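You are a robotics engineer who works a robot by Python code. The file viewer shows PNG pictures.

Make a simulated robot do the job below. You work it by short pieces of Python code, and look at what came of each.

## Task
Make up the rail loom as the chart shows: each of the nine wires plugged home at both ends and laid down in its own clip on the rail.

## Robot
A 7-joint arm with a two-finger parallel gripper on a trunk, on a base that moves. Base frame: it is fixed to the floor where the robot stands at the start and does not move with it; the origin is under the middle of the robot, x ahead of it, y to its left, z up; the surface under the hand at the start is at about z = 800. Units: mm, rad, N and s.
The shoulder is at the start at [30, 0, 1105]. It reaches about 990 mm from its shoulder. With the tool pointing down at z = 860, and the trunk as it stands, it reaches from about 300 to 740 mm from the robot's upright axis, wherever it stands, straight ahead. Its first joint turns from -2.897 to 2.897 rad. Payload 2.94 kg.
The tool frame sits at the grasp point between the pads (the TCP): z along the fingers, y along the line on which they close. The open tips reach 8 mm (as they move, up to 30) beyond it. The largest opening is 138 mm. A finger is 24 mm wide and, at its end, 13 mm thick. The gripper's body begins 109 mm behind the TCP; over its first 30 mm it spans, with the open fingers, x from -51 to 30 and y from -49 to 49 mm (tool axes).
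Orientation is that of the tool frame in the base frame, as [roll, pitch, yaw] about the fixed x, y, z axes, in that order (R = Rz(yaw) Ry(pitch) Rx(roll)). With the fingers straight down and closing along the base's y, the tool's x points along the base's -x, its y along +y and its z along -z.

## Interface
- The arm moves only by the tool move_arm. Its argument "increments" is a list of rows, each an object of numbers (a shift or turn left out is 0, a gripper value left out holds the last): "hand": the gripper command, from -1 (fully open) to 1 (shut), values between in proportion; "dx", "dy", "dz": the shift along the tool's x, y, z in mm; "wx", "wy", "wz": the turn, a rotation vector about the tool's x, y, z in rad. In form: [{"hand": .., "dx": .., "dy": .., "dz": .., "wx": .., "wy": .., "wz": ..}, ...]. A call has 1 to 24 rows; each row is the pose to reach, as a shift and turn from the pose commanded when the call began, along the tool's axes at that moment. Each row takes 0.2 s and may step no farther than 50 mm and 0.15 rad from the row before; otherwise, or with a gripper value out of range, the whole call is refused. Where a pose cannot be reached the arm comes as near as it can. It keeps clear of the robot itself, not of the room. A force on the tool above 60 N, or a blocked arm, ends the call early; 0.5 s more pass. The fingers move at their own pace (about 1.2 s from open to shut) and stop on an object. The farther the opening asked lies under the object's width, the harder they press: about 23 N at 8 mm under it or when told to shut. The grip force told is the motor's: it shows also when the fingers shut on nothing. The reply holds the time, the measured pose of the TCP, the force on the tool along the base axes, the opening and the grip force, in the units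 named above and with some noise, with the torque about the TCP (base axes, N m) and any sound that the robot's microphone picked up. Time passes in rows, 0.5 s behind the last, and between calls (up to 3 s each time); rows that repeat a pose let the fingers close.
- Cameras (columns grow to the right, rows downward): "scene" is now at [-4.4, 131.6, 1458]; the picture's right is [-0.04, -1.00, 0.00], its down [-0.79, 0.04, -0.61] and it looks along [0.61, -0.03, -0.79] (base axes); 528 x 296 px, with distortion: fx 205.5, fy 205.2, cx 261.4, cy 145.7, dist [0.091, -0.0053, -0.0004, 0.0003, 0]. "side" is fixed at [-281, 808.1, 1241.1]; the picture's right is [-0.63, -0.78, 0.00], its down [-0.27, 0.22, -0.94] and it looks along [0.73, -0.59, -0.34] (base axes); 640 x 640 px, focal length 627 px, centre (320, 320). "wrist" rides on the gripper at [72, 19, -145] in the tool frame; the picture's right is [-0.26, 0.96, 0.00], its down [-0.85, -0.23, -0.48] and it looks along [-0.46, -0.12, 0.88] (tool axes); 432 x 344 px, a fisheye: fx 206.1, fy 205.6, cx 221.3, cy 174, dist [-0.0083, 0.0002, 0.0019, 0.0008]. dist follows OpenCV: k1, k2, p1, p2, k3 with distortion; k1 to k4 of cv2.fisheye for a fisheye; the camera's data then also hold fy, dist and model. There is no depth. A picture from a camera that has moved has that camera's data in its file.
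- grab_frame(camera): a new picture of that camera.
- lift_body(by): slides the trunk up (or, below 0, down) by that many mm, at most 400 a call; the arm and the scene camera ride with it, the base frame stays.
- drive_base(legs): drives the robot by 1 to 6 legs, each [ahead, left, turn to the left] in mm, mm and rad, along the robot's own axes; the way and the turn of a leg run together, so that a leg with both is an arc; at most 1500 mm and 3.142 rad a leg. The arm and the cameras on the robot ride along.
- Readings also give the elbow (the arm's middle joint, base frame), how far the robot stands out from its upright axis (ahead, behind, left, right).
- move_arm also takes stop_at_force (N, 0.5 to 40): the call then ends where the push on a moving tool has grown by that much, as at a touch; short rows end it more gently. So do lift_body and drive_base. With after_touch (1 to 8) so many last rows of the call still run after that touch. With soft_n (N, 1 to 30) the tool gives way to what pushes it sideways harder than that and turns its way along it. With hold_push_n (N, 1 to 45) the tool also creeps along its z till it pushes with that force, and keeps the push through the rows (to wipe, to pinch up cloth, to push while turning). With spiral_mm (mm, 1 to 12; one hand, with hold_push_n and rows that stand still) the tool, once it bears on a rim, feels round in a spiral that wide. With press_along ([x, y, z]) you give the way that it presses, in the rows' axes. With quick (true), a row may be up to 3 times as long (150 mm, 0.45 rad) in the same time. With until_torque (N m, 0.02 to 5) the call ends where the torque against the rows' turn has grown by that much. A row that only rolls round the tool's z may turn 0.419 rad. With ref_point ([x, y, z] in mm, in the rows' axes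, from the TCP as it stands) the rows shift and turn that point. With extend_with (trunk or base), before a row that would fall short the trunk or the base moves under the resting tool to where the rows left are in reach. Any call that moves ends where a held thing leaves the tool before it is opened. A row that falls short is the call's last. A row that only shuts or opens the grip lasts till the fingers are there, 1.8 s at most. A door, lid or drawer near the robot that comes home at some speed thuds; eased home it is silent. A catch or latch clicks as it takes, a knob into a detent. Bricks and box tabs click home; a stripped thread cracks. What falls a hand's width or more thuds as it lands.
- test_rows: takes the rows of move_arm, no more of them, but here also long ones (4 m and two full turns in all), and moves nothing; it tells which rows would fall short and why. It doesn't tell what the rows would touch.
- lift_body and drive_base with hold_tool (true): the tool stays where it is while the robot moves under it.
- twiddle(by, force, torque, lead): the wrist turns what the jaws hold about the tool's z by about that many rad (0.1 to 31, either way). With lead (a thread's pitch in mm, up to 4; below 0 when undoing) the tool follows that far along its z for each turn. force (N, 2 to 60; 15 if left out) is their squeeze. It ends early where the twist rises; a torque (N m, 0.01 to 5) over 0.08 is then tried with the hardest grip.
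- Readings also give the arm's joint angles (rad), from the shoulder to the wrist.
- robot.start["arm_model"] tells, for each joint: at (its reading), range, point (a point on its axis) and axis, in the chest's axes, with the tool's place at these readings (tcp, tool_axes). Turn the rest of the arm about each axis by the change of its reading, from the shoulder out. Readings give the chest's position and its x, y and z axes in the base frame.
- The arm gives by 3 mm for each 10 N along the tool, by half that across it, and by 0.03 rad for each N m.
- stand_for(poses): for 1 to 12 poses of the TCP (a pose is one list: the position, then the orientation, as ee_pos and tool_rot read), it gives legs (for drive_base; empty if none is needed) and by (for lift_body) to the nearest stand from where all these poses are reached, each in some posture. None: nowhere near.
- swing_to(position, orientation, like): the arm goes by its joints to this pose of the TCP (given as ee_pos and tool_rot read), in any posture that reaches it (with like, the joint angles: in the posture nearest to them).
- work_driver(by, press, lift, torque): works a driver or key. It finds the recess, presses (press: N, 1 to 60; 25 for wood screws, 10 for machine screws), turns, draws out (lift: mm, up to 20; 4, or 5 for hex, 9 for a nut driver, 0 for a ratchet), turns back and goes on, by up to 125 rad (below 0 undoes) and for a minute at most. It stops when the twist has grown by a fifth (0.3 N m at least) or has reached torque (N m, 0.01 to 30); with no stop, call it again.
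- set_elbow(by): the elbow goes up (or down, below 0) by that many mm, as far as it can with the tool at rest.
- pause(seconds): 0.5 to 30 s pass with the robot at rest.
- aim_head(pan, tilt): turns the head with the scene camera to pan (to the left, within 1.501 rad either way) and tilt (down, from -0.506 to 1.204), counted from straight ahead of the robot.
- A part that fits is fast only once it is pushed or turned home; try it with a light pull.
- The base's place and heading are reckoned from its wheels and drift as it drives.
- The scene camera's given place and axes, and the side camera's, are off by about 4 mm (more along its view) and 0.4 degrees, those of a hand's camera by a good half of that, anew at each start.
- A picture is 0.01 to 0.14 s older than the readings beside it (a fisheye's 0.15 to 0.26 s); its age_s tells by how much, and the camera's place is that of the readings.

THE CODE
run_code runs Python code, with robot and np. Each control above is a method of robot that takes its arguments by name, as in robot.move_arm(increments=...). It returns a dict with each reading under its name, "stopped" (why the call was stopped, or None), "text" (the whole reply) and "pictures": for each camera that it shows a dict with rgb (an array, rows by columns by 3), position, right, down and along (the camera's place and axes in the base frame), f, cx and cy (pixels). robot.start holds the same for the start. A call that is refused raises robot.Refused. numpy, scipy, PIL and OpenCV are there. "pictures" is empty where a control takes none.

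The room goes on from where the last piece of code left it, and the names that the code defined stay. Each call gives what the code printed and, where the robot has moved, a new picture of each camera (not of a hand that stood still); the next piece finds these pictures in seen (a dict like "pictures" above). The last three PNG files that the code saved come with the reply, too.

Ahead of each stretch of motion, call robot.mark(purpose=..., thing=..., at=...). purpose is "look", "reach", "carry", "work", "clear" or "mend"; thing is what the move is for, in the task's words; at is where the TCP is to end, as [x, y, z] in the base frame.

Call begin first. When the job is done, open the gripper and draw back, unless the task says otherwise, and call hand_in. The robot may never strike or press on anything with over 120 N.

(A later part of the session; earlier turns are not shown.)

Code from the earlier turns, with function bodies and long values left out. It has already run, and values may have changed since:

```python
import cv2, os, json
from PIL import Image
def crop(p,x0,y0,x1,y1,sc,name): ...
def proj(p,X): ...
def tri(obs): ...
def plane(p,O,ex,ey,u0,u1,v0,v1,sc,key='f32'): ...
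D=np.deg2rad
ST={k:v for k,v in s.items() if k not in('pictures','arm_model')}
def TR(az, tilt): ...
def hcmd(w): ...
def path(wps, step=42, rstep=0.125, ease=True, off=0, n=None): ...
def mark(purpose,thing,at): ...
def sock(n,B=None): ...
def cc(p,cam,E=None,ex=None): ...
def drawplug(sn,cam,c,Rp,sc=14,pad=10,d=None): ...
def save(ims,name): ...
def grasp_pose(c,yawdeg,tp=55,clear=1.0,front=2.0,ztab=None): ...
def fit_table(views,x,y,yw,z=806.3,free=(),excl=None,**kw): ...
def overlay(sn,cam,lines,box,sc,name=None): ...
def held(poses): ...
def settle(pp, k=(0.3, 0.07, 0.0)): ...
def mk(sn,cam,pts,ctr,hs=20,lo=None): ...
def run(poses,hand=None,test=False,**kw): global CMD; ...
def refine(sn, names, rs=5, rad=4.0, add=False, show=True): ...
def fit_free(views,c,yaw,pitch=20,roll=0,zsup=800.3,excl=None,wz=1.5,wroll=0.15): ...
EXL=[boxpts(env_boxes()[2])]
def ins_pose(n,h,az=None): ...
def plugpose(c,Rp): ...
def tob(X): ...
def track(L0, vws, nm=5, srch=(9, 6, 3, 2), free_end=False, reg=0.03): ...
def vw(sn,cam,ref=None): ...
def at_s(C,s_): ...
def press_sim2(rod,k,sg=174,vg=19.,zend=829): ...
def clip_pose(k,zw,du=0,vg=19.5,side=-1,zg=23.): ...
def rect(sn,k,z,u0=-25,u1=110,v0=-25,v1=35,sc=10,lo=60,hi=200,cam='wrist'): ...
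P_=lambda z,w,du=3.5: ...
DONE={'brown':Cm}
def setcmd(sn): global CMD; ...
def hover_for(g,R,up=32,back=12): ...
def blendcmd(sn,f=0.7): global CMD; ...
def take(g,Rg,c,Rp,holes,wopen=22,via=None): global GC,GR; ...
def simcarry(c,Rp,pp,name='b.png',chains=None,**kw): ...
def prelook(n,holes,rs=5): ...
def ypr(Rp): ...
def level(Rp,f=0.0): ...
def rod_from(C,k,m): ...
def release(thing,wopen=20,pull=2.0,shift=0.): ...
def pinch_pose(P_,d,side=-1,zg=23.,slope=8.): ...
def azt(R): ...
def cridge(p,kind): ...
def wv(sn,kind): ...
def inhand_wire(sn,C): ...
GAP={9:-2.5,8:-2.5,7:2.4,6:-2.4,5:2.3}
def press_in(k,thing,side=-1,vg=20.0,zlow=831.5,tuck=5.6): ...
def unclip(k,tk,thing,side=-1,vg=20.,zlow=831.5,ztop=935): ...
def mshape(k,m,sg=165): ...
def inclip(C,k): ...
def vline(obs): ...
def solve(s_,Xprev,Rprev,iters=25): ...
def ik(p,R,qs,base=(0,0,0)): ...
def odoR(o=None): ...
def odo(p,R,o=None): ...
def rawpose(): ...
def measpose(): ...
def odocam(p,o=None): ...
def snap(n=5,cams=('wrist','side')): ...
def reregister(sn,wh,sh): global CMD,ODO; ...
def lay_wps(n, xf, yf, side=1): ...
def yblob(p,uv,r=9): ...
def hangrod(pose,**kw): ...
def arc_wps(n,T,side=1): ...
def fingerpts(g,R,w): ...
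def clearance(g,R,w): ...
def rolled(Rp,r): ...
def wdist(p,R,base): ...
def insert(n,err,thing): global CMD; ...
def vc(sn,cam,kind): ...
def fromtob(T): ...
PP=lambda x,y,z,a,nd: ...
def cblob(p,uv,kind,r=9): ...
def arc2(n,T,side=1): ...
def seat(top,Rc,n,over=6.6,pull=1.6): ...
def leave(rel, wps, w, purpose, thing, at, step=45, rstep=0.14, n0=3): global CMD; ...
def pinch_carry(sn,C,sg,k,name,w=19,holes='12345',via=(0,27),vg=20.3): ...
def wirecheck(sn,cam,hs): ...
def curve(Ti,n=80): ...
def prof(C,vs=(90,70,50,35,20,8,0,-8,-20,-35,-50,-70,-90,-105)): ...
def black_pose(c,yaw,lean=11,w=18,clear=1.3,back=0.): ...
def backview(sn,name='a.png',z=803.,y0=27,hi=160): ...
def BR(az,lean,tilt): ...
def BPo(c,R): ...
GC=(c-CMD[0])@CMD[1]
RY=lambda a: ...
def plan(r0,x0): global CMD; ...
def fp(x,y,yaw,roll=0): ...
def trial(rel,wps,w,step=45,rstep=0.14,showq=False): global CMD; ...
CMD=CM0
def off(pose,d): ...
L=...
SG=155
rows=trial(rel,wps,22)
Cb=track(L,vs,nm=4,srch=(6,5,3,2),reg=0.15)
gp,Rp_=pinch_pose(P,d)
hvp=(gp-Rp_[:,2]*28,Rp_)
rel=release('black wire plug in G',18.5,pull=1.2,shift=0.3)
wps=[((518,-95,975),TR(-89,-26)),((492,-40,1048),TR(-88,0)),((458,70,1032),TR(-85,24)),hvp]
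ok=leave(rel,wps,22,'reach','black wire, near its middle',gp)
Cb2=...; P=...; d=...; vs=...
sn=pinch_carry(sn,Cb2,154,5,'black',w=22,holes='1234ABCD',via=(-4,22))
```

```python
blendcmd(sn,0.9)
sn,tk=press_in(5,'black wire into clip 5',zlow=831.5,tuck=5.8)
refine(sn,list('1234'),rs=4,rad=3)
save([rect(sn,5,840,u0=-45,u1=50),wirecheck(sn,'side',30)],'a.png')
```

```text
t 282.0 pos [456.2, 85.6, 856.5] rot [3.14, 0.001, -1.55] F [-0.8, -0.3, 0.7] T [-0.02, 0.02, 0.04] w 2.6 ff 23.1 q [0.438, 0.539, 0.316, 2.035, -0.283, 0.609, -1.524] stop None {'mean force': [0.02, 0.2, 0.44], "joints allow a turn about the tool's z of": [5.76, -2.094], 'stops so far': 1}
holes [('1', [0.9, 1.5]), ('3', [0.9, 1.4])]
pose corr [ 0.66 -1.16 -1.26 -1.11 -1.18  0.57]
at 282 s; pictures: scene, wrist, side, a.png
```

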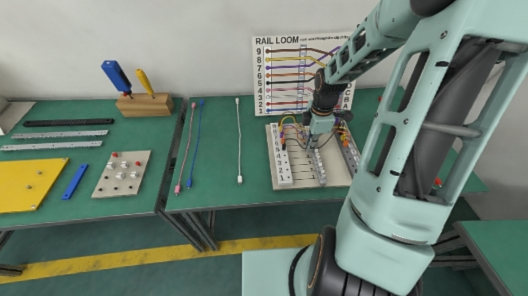

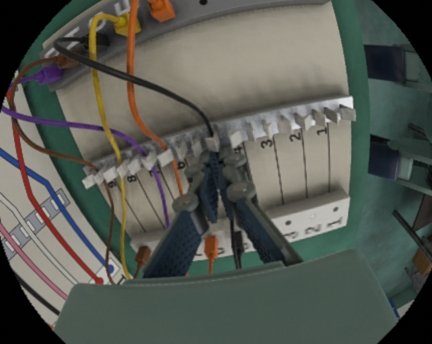

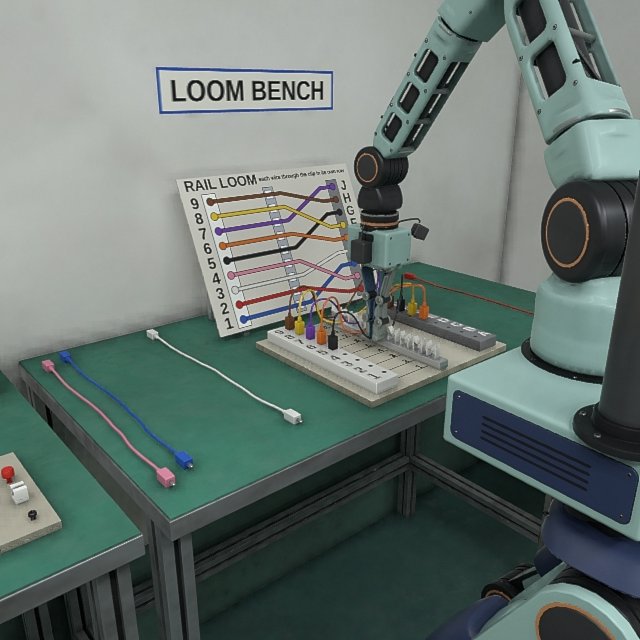

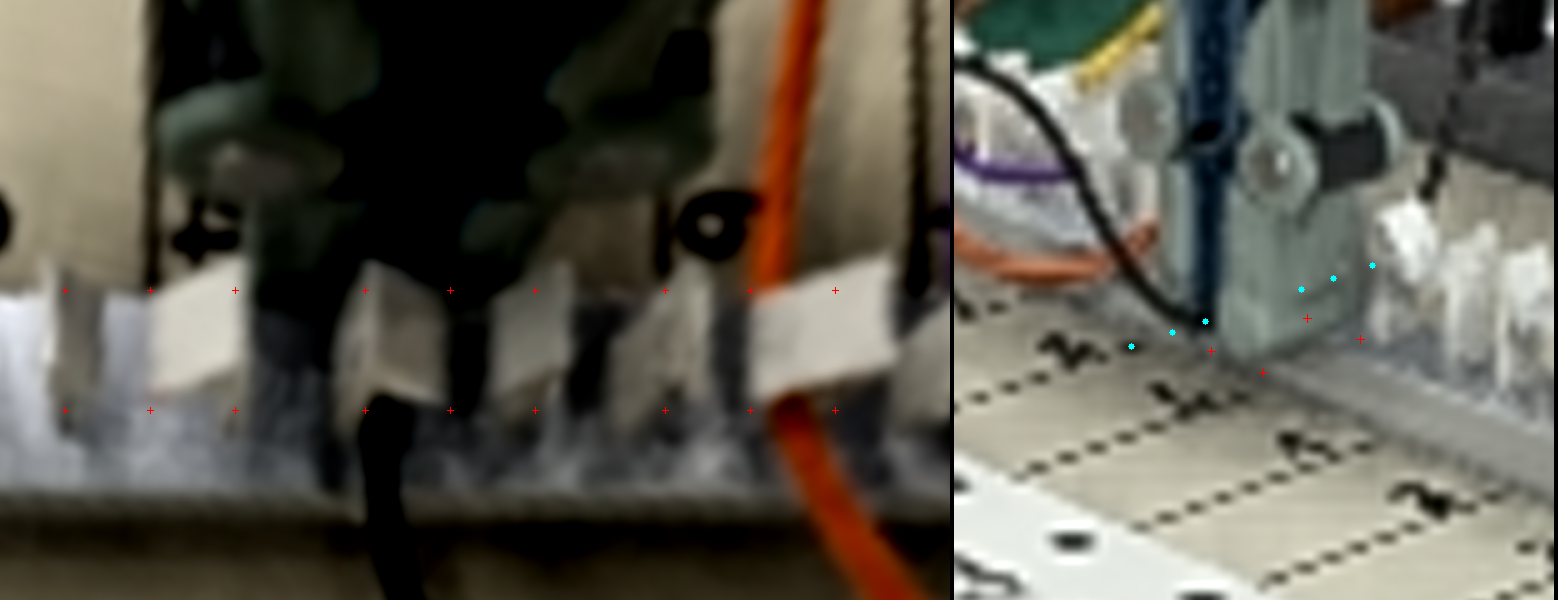

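```python
sn=unclip(5,tk,'black wire in clip 5')
refine(sn,list('1234ABCD'),rs=4,rad=3)
save([rect(sn,5,840,u0=-135,u1=45,sc=9)],'a.png')
save([rect(sn,5,840,u0=-25,u1=145,sc=9)],'b.png')
crop(sn['side'],275,245,445,365,6,'c.png')
```

```text
t 284.2 pos [461.9, 84.8, 957.7] rot [3.138, -0.001, -1.55] F [-1.0, -0.8, -1.2] T [0.01, -0.02, 0.01] w 17.9 ff 0.1 q [0.501, 0.356, 0.391, 1.948, -0.176, 0.874, -1.611] stop None {"joints allow a turn about the tool's z of": [5.76, -2.094], 'stops so far': 1}
holes [('3', [1.2, 0.3]), ('A', [1.7, 0.2]), ('B', [1.8, 0.1]), ('C', [1.6, -0.1]), ('D', [1.7, -0.1])]
pose corr [ 1.58 -0.44 -0.54 -0.33 -1.83  1.25]
at 284 s; pictures: scene, wrist, side, a.png, b.png, c.png
```

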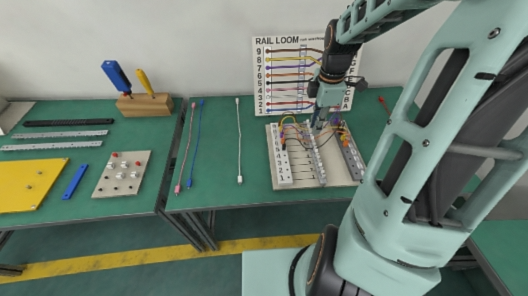

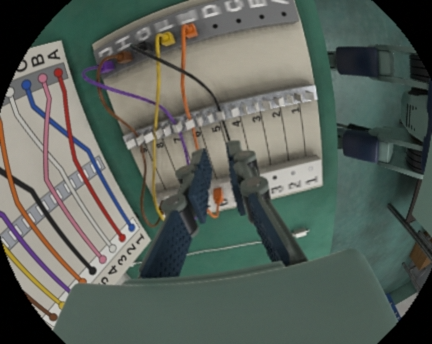

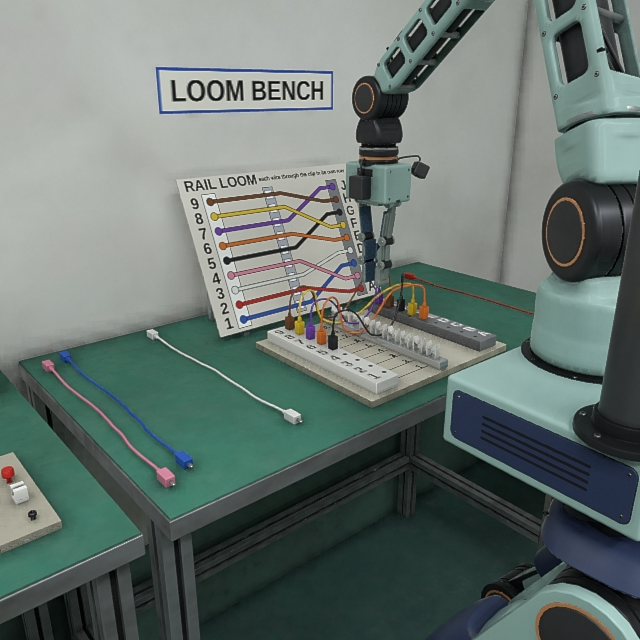

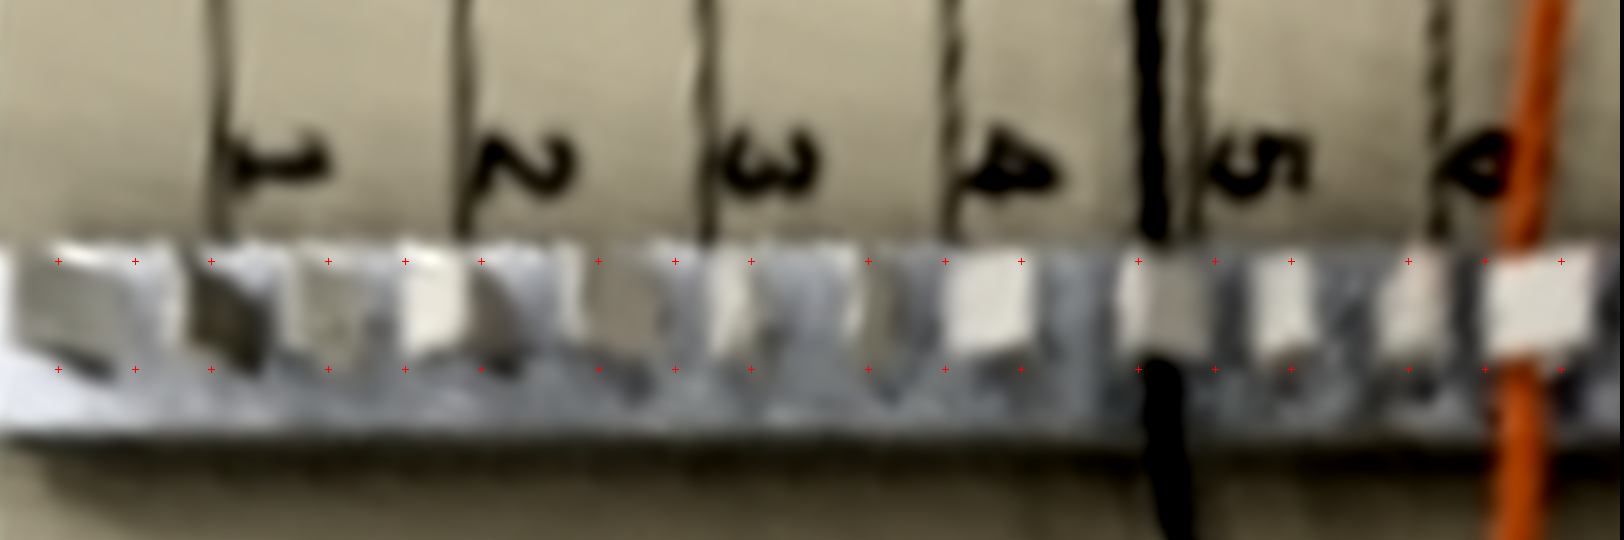

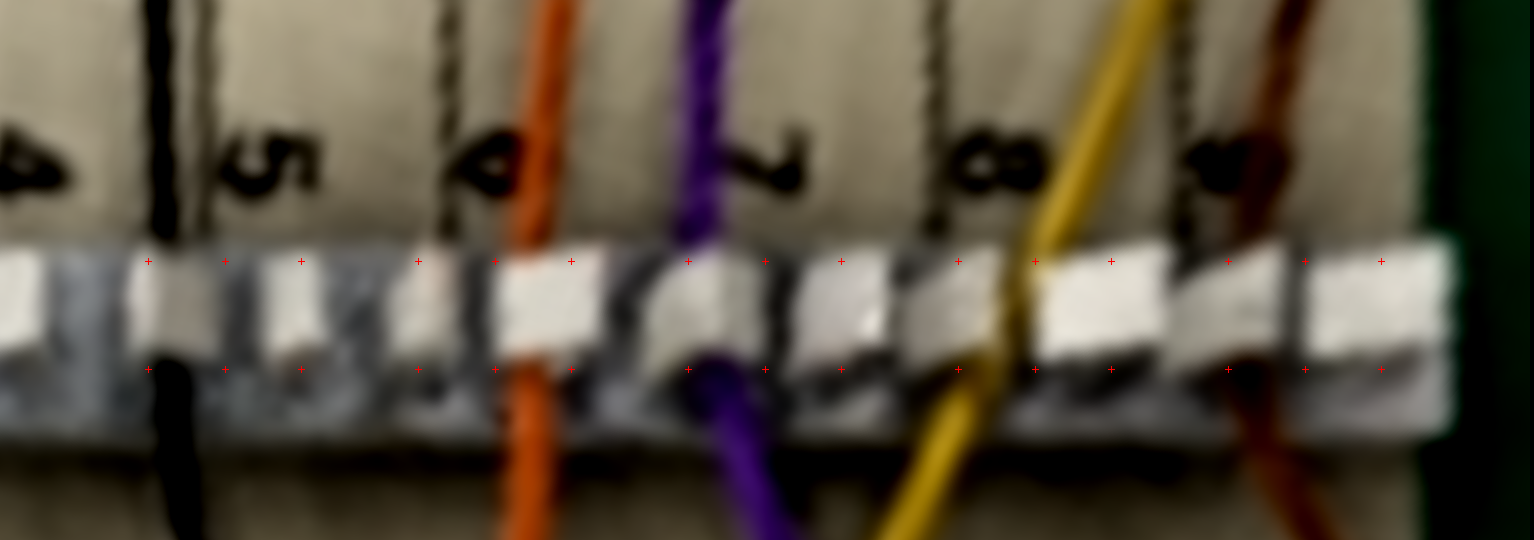

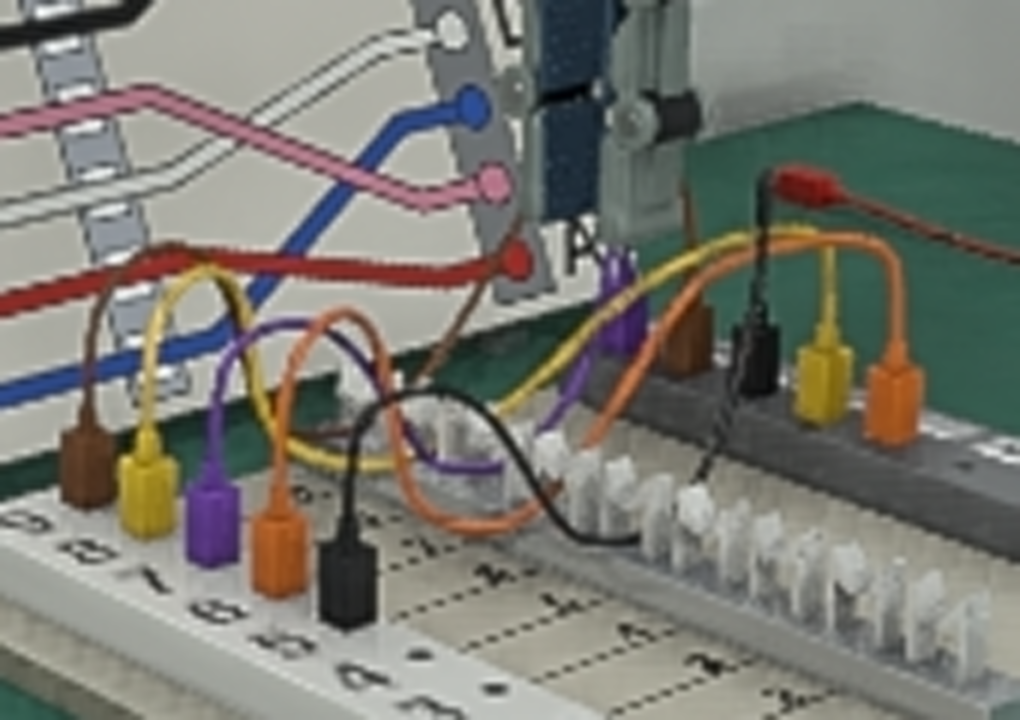

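```python
GAP.update({4:-2.6,3:1.9,2:-2.7,1:1.9})
L=curve([(120,114.8,855),(119,113,878),(116,98,896),(114,72,888),(113,48,858),(113,25,838),(114,5,835),(115,-12,843),(119,-35,868),(132,-55,898),(155,-80,918),(174,-105,905),(180,-114,875),(180,-114.8,855)])
Cm=track(L,[vc(sn,'side','black'),wv(sn,'black'),vc(sn,'scene','black')],nm=10,srch=(6,4,3,2)); inclip(Cm,5); DONE['black']=Cm; prof(Cm)
save([overlay(sn,'side',[Cm],(270,250,440,360),4),overlay(sn,'wrist',[Cm],(100,20,310,250),2)],'b.png')
PLG={}
for nm,(x,y) in {'blue':(345,517),'pink':(327,552),'white':(356,342.5)}.items():
    PLG[nm]=fit_table([(sn,'side'),(sn,'scene')],x,y,D(181))
save([drawplug(sn,'side',*PLG[k][:2],pad=12) for k in PLG],'a.png')
im=plane(cc(sn['scene'],'scene'),np.array([0,0,803.]),np.array([0,-1.,0]),np.array([1.,0,0]),-640,-200,240,840,1.6).clip(0,255).astype(np.uint8).copy()
for y in range(250,640,50):
    for x in range(300,840,100): cv2.drawMarker(im,(int((640-y)*1.6),int((840-x)*1.6)),(255,0,0),cv2.MARKER_CROSS,8,1)
Image.fromarray(im).save('c.png')
```

```text
length 385 top 914, med res 0.11
clip 5 (du,z) at v=+5,0,-5: [(-5.9, 832.9), (-5.8, 834.1), (-5.7, 835.7)]
[(90, [116.0, 898.0]), (70, [116.0, 889.0]), (50, [115.0, 862.0]), (35, [113.0, 842.0]), (20, [113.0, 834.0]), (8, [114.0, 833.0]), (0, [114.0, 834.0]), (-8, [114.0, 837.0]), (-20, [115.0, 843.0]), (-35, [119.0, 854.0]), (-50, [125.0, 874.0]), (-70, [137.0, 912.0]), (-90, [157.0, 909.0]), (-105, [169.0, 886.0])]
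plug [350.96 513.75 806.3 ] yaw 180.8 pitch 0.0 roll 0.0 rms 6.1
plug [331.21 547.91 806.3 ] yaw 180.8 pitch 0.0 roll 0.0 rms 6.3
plug [355.83 341.5  806.3 ] yaw 181.9 pitch 0.0 roll 0.0 rms 7.4
at 284 s; pictures: b.png, a.png, c.png
```

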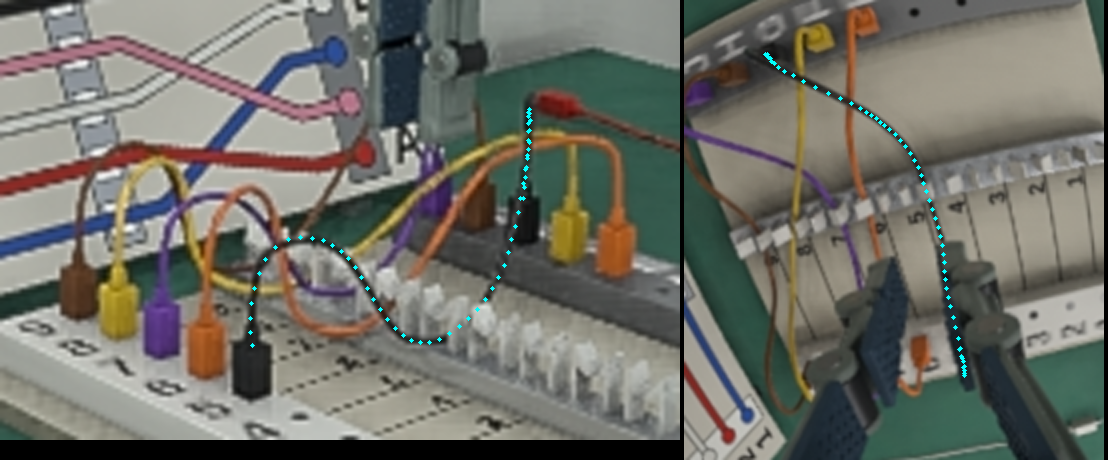

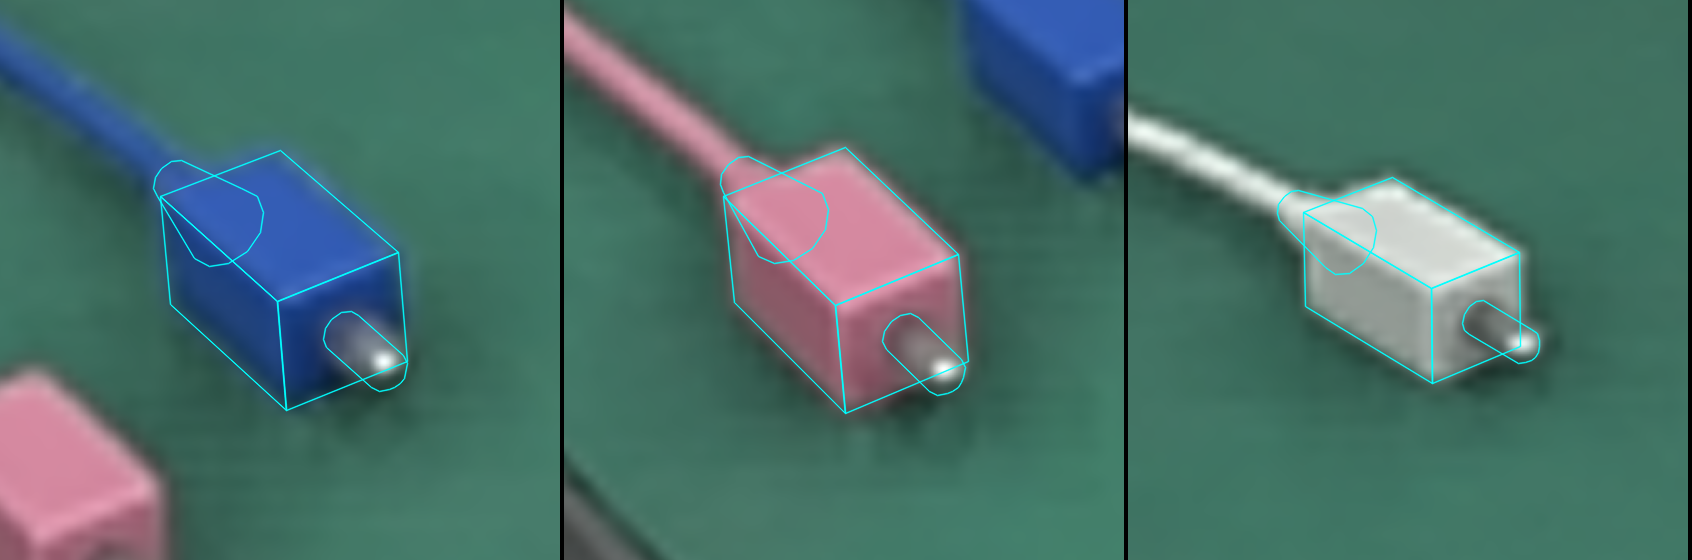

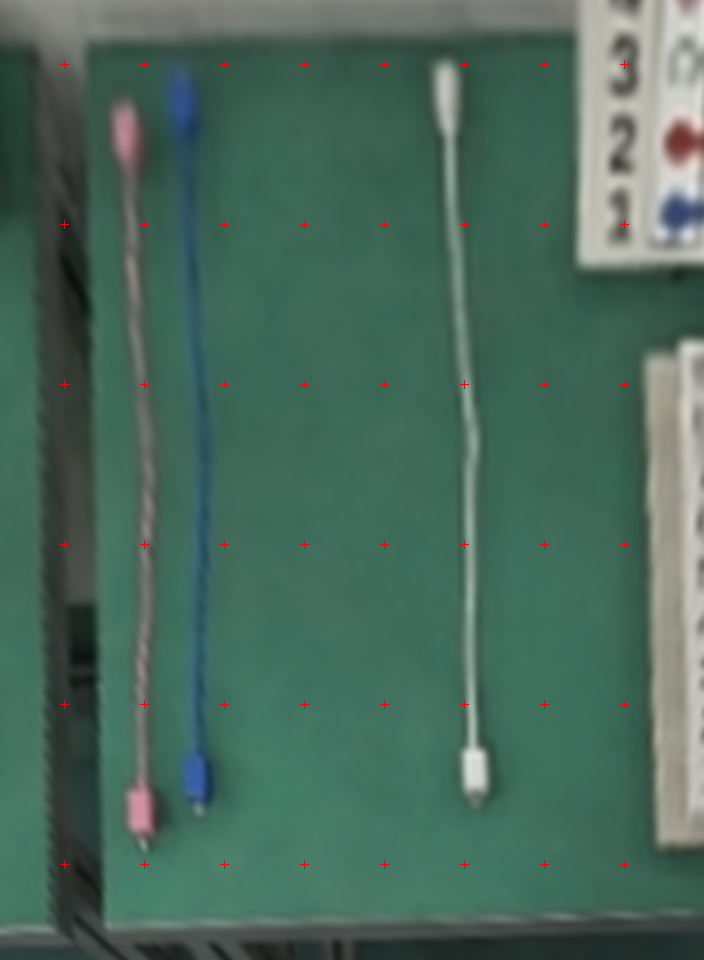

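```python
def approach_first(nm,via):
    global CMD
    c0,_,y0=PLG[nm]; g,Rg=grasp_pose(c0,y0,clear=1.5,front=2.4); hv=hover_for(g,Rg,28,10)
    pp=settle(path(via+[hv],step=45,rstep=0.14),(0.25,0,0,0))
    t_=run(pp,hand=hcmd(22),test=True); print(len(pp),t_)
    if not t_.startswith('every'): return None
    mark('reach','near plug of the %s wire'%nm,g)
    run(pp,hand=hcmd(22))
    sn=snap(8); print('read-cmd',sn['pose'][0]-CMD[0])
    c,Rp,yw=fit_table([(sn,'wrist')],c0[0],c0[1],D(y0))
    save([drawplug(sn,'wrist',c,Rp,pad=22),drawplug(sn,'side',c,Rp,pad=50)],'a.png'); return sn,c,Rp,yw
blendcmd(sn)
res_=approach_first('blue',[((448,255,985),TR(243,14)),((412,465,922),TR(196,44))])
```

```text
18 every row is in reach
t 287.9 pos [377.8, 517.0, 862.4] rot [3.14, -0.965, -3.128] F [0.4, 0.2, -0.5] T [0.0, -0.05, 0.03] w 22.1 ff 0.1 q [-0.449, 1.312, 0.3, 0.815, 0.234, 1.845, 0.606] stop None {'mean force': [-0.3, 0.02, -0.38], "joints allow a turn about the tool's z of": [2.618, -4.014], 'stops so far': 1}
read-cmd [-1.61  0.62  1.22]
plug [350.31 515.75 806.3 ] yaw 181.8 pitch 0.0 roll 0.0 rms 3.8
at 288 s; pictures: scene, wrist, side, a.png
```

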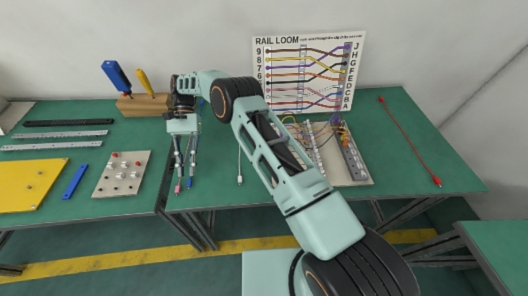

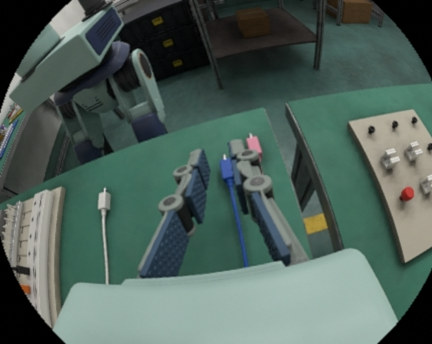

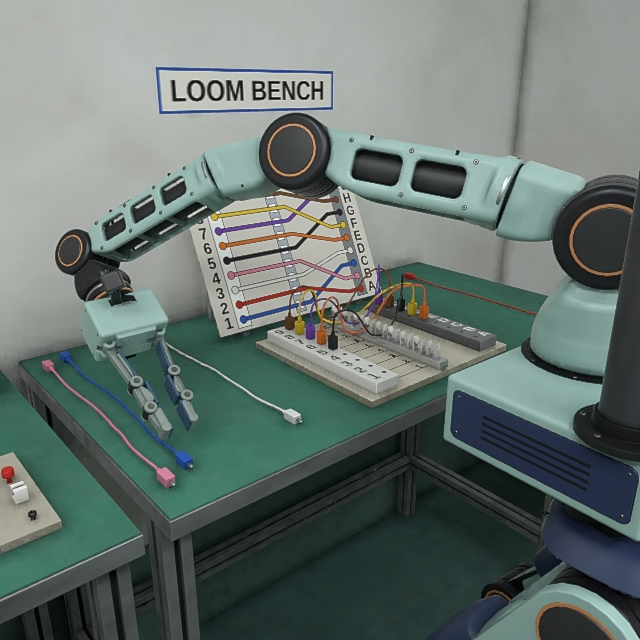

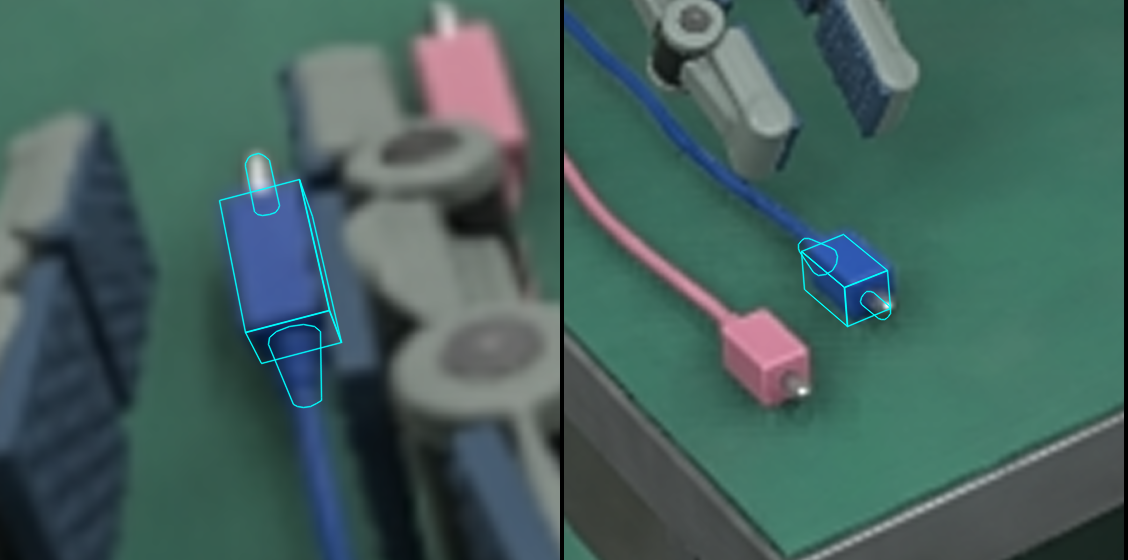

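```python
def take_first(sn,c,Rp,yw):
    global GC
    blendcmd(sn); c=c+(CMD[0]-sn['pose'][0])*[1,1,0]
    g,Rg=grasp_pose(c,yw,clear=1.5,front=2.4)
    s=take(g,Rg,c,Rp,None); GC[1]=0.15
    ch,Rh=held([s['pose']])[0]
    save([drawplug(s,'wrist',ch,Rh,pad=14),drawplug(s,'side',ch,Rh,pad=20)],'a.png'); return s,c
sn,c,Rp,yw=res_
sn,c=take_first(sn,c,Rp,yw)
T=(398,319)
hang,_=arc_wps('C',T); hang=off(hang,(0,0,2)); print(hang[0])
w1=[PP(361,515,870,182,12),PP(388,513,1020,182,40),PP(415,505,1138,186,54),PP(425,390,1157,222,55),hang]
ppL=settle(path(w1,step=45,rstep=0.13))
CM0=CMD; CMD=hang; pp2=settle(path(arc2('C',T),step=38,rstep=0.12)); CMD=CM0
q=np.array(ST['joint angles'])
for i,(p,R) in enumerate(ppL+pp2):
    q,e=ik(p,R,q)
    if i%4==0: print(q.round(2),round(e,1))
print(run(ppL,hand=1.0,test=True)); print(run(ppL+pp2,hand=1.0,test=True))
```

```text
t 289.9 pos [371.4, 517.5, 828.3] rot [-3.141, -0.957, -3.11] F [-0.3, 0.5, 0.4] T [-0.01, 0.03, 0.01] w 13.0 ff 22.8 q [-0.464, 1.363, 0.291, 0.806, 0.216, 1.803, 0.578] stop None {"joints allow a turn about the tool's z of": [2.618, -4.014], 'stops so far': 1}
pose-cmd [ 0.36 -0.96  0.86]
GC [-5.42  0.69 30.11] alpha 35.08229324061928
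[ 400.63  209.56 1179.1 ]
[-0.45  1.26  0.29  0.93  0.2   1.73  0.58] 0.0
[-0.48  0.66  0.29  1.33  0.07  1.46  0.69] 0.0
[-0.53  0.38  0.29  1.25 -0.1   1.53  0.68] 0.0
[-0.34  0.22  0.27  1.43 -0.06  1.51 -0.02] 0.0
[-0.12  0.07  0.25  1.61 -0.02  1.47 -0.78] 0.0
[ 0.09 -0.04  0.23  1.74  0.01  1.44 -1.44] 0.0
[ 0.22 -0.04  0.22  1.84  0.04  1.34 -1.61] 0.0
[ 0.59  0.13  0.18  1.89  0.17  1.22 -2.07] 0.0
[ 0.84  0.53  0.16  1.75  0.3   1.21 -2.44] 0.0
[ 0.91  0.79  0.15  1.6   0.32  1.23 -2.55] 0.0
every row is in reach
every row is in reach
at 290 s; pictures: scene, wrist, side, a.png
```

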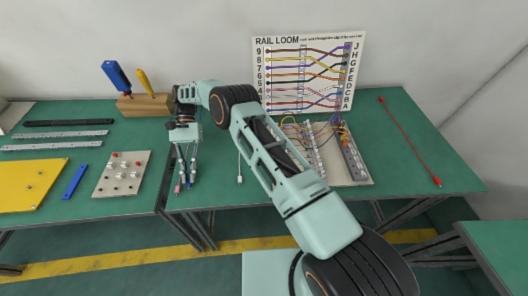

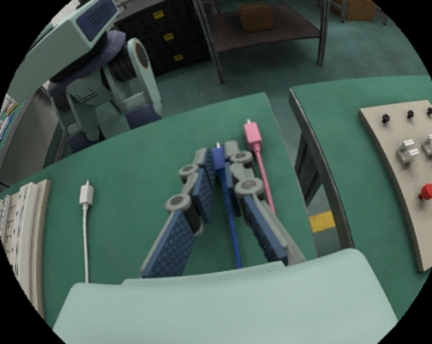

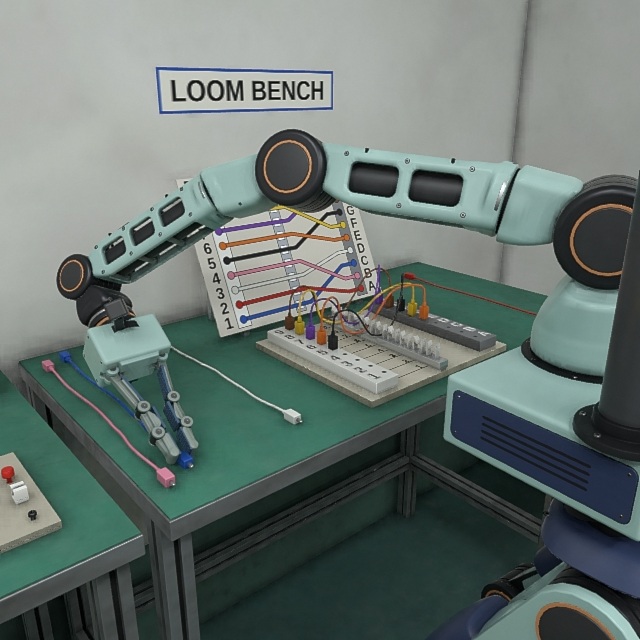

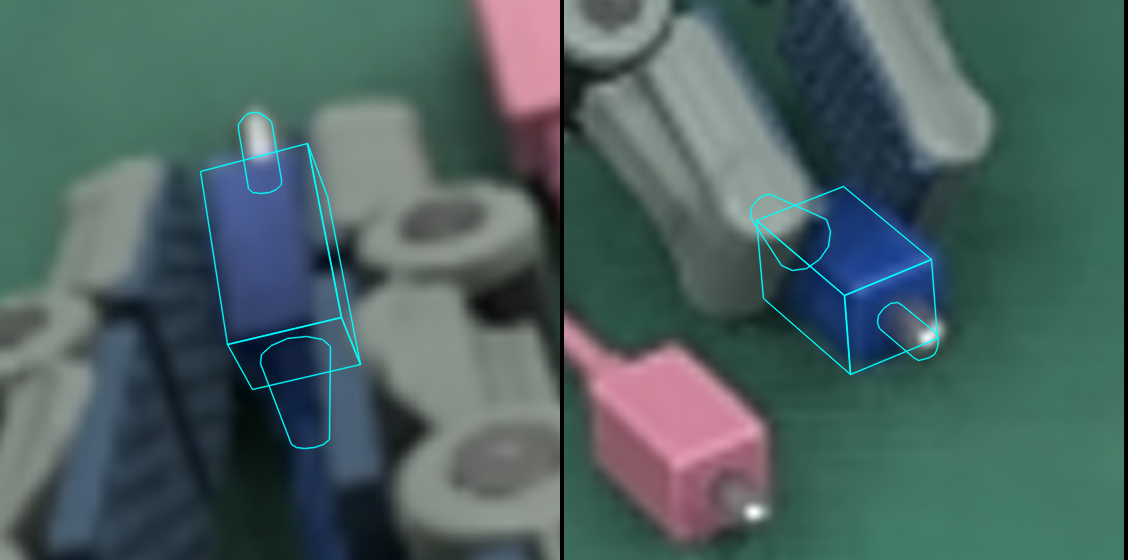

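```python
GC[1]=0.3
def rollpose(pose,a): c_,R_=held([pose])[0]; return plugpose(c_,RY(a)@R_)
hang,_=arc_wps('C',T); hang=rollpose(off(hang,(-4,0,8)),6)
w1=[PP(361,515,870,182,12),PP(388,513,1020,182,40),PP(415,505,1138,186,54),PP(420,390,1158,222,55),hang]
ppL=settle(path(w1,step=45,rstep=0.13))
t_=run(ppL,hand=1.0,test=True); print(t_)
def hangfix(nm,guess):
    s2=snap(6,cams=('side','scene')); s2=snap(4,cams=('side','scene')); pcs=[cc(s2[k],k) for k in('side','scene')]
    u1=cblob(s2['side'],proj(pcs[0],guess)[0],nm,22); u1=cblob(s2['side'],u1,nm,10); u2=cblob(s2['scene'],proj(pcs[1],guess)[0],nm,8); u2=cblob(s2['scene'],u2,nm,5)
    X,e=tri([(pcs[0],u1),(pcs[1],u2)]); print('free plug',X,e)
    save([mk(s2,'side',[X],X,60),mk(s2,'scene',[X],X,40)],'a.png'); return X,s2
if t_.startswith('every'):
    mark('carry','blue wire plug to socket C',ins_pose('C',14.5)[0])
    run(ppL,hand=1.0)
    X,s2=hangfix('blue',np.array([*T,830.]))
```

```text
every row is in reach
t 295.0 pos [399.8, 212.3, 1184.4] rot [3.034, 0.003, -1.547] F [-0.4, -0.2, 0.2] T [0.01, -0.02, -0.05] w 13.0 ff 22.9 q [0.002, 0.037, 0.136, 1.649, 0.01, 1.56, -1.463] stop None {"joints allow a turn about the tool's z of": [4.363, -1.396], 'stops so far': 1}
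free plug [364.42 335.26 836.56] [ 0.03  0.01 -0.04 -0.06]
at 295 s; pictures: scene, wrist, side, a.png
```

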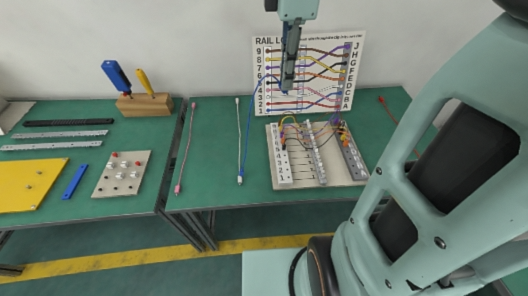

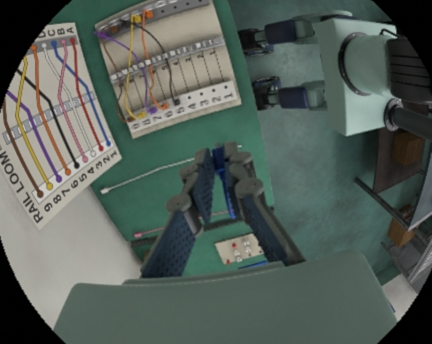

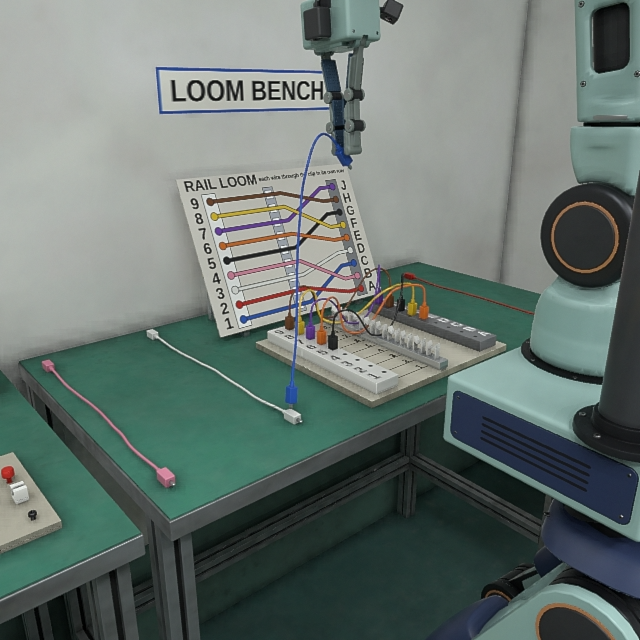

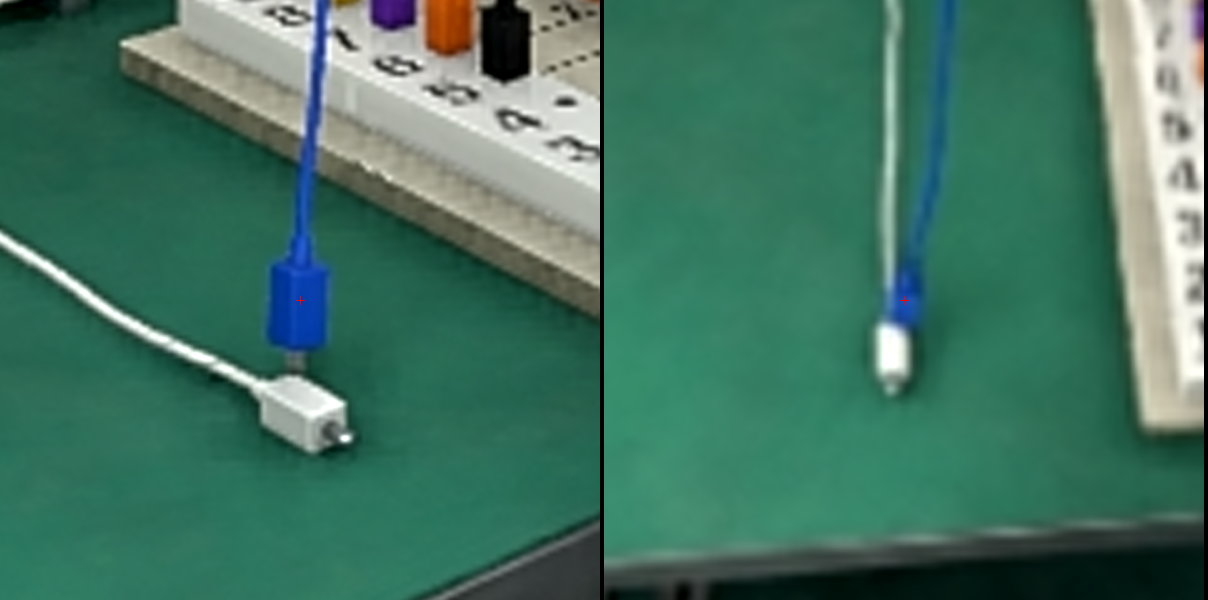

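```python
def lay_across(n,X,T,side=1,roll=0,tipz=None):
    # X: where the free plug hangs now; T: where its pin is to touch down
    global CMD
    c_,R_=held([CMD])[0]; dxy=np.array([T[0]-X[0],T[1]-X[1],0]); gap=X[2]-21.4-800
    w2=arc2(n,T,side); h2=held(w2); t=(sock(n)-[T[0],T[1],0])*[1,1,0]; t/=np.linalg.norm(t)
    c1=c_+dxy-[0,0,max(0,gap-7)]; lat=(c1-[T[0],T[1],0])*[1,1,0]; lat-=t*(lat@t)
    c2=c1+t*20-[0,0,min(gap,7)+16]
    w=[plugpose(c1,R_),plugpose(c2,R_),plugpose(h2[1][0]+lat*0.6,RY(roll*0.6)@h2[1][1]),plugpose(h2[2][0]+lat*0.25,RY(roll*0.25)@h2[2][1])]+w2[3:]
    print([held([x])[0][0].round(0).tolist() for x in w])
    pp=[]; CM0=CMD
    if np.linalg.norm(dxy)>4:
        pp=settle(path(w[:1],step=12,rstep=0.09),(0.2,0.,0.)); CMD=w[0]
    pp+=settle(path(w[1:],step=38,rstep=0.12)); CMD=CM0
    return pp
pp=lay_across('C',X,(400,319),roll=6)
t_=run(pp,hand=1.0,test=True); print(len(pp),t_)
if t_.startswith('every'):
    r=run(pp,hand=1.0)
    if not r['stopped']: sn,err=prelook('C',list('ABCD'))
```

```text
[[432.0, 199.0, 1147.0], [432.0, 179.0, 1124.0], [421.0, 119.0, 1093.0], [412.0, 47.0, 1032.0], [406.0, -11.0, 948.0], [406.0, -53.0, 890.0], [406.0, -53.0, 858.0]]
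22 every row is in reach
t 300.1 pos [408.2, -71.8, 878.8] rot [-3.139, 0.61, -1.548] F [-0.2, 0.0, 0.4] T [0.0, -0.02, 0.02] w 13.0 ff 22.5 q [0.74, 0.784, -0.084, 1.609, 0.476, 1.272, -2.672] stop None {"joints allow a turn about the tool's z of": [6.109, -1.571], 'stops so far': 1}
holes [('B', [-1.0, 0.1]), ('C', [-0.7, 0.3]), ('D', [-0.7, -0.1])]
pose corr [-0.82 -0.26  0.31 -0.03 -0.22  0.47]
tip-sock seen [1.12 0.35 3.7 ] cmd [0.  0.  4.5] read [1.94 0.61 3.39]
at 300 s; pictures: scene, wrist, side, a.png
```

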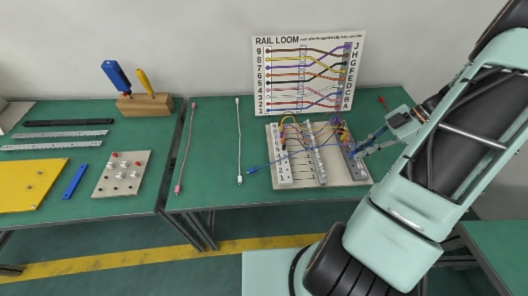

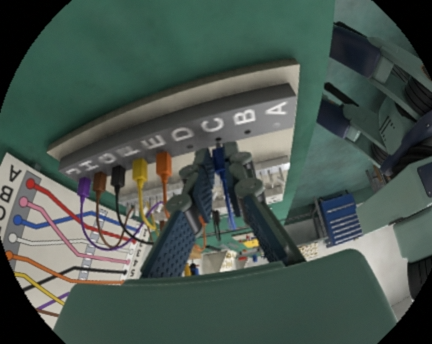

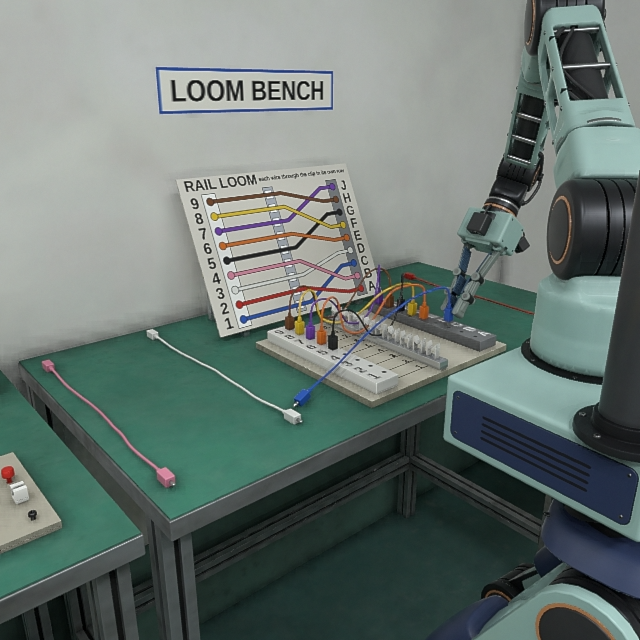

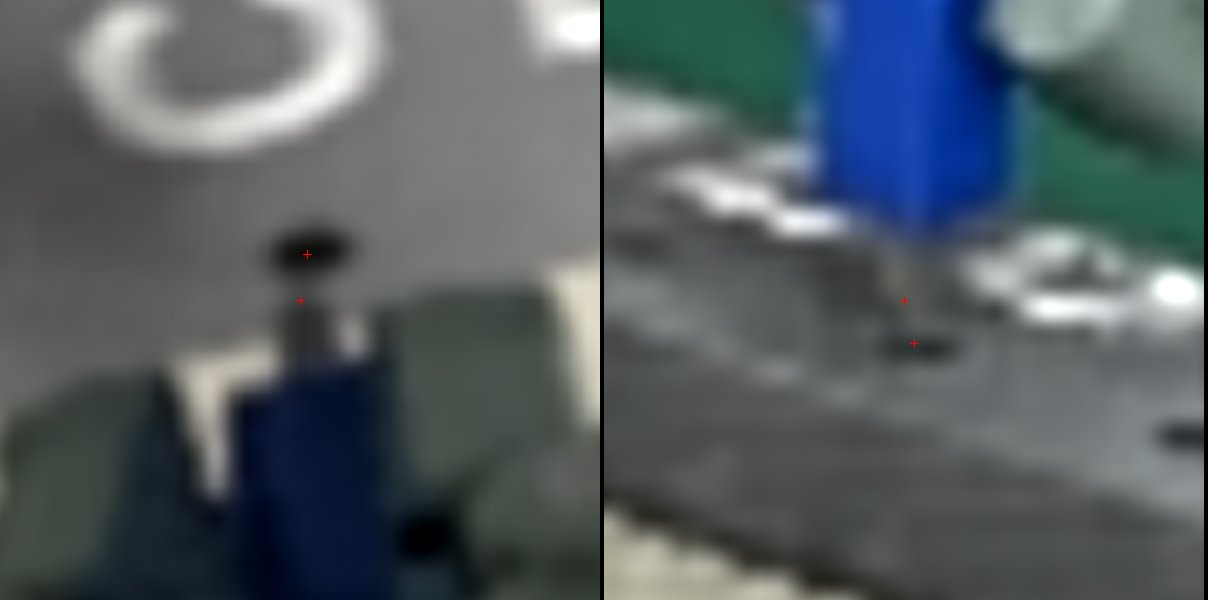

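```python
top,Rc,ok=insert('C',err+np.array([-0.2,-0.25,0]),'blue wire plug into socket C')
if ok: print(seat(top,Rc,'C'))
sn=snap(8,cams=('side','scene'))
u1=cblob(sn['side'],(302,397),'blue',10); u2=cblob(sn['scene'],(251,171),'blue',5)
X,e=tri([(cc(sn['side'],'side'),u1),(cc(sn['scene'],'scene'),u2)]); print(X,e)
cf,Rf=fit_free([(sn,'side'),(sn,'scene')],X,105,18,0,excl=EXL,wroll=0.03)
save([drawplug(sn,'side',cf,Rf,pad=18),drawplug(sn,'scene',cf,Rf,pad=14)],'a.png')
```

```text
t 301.3 pos [404.3, -73.0, 872.8] rot [3.139, 0.613, -1.549] F [-2.6, 0.5, 3.3] T [0.07, 0.11, 0.07] w 13.0 ff 23.0 q [0.742, 0.798, -0.082, 1.604, 0.475, 1.267, -2.676] stop None {"joints allow a turn about the tool's z of": [6.109, -1.571], 'stops so far': 1}
depth (read) 2.3
t 302.4 pos [404.6, -73.4, 865.8] rot [3.139, 0.624, -1.545] F [-3.3, -0.9, 17.1] T [0.31, 0.09, 0.08] w 13.0 ff 22.7 q [0.749, 0.822, -0.077, 1.59, 0.478, 1.269, -2.683] stop None {"joints allow a turn about the tool's z of": [6.109, -1.396], 'heard': 'snap', 'stops so far': 1}
t 303.3 pos [404.7, -72.9, 866.2] rot [3.135, 0.61, -1.548] F [-2.2, 1.1, -4.6] T [-0.05, 0.06, 0.04] w 13.0 ff 23.1 q [0.742, 0.81, -0.077, 1.604, 0.471, 1.257, -2.676] stop None {'mean force': [-2.24, -0.15, -4.29], "joints allow a turn about the tool's z of": [6.109, -1.571], 'stops so far': 1}
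zs -9.247
True
[386.03 299.54 813.29] [ 0.08  0.05 -0.14 -0.19]
plug [386.61 300.11 810.26] yaw 100.8 pitch 18.5 roll -7.2 low 800.3 rms 3.9
at 303 s; pictures: scene, wrist, side, a.png
```

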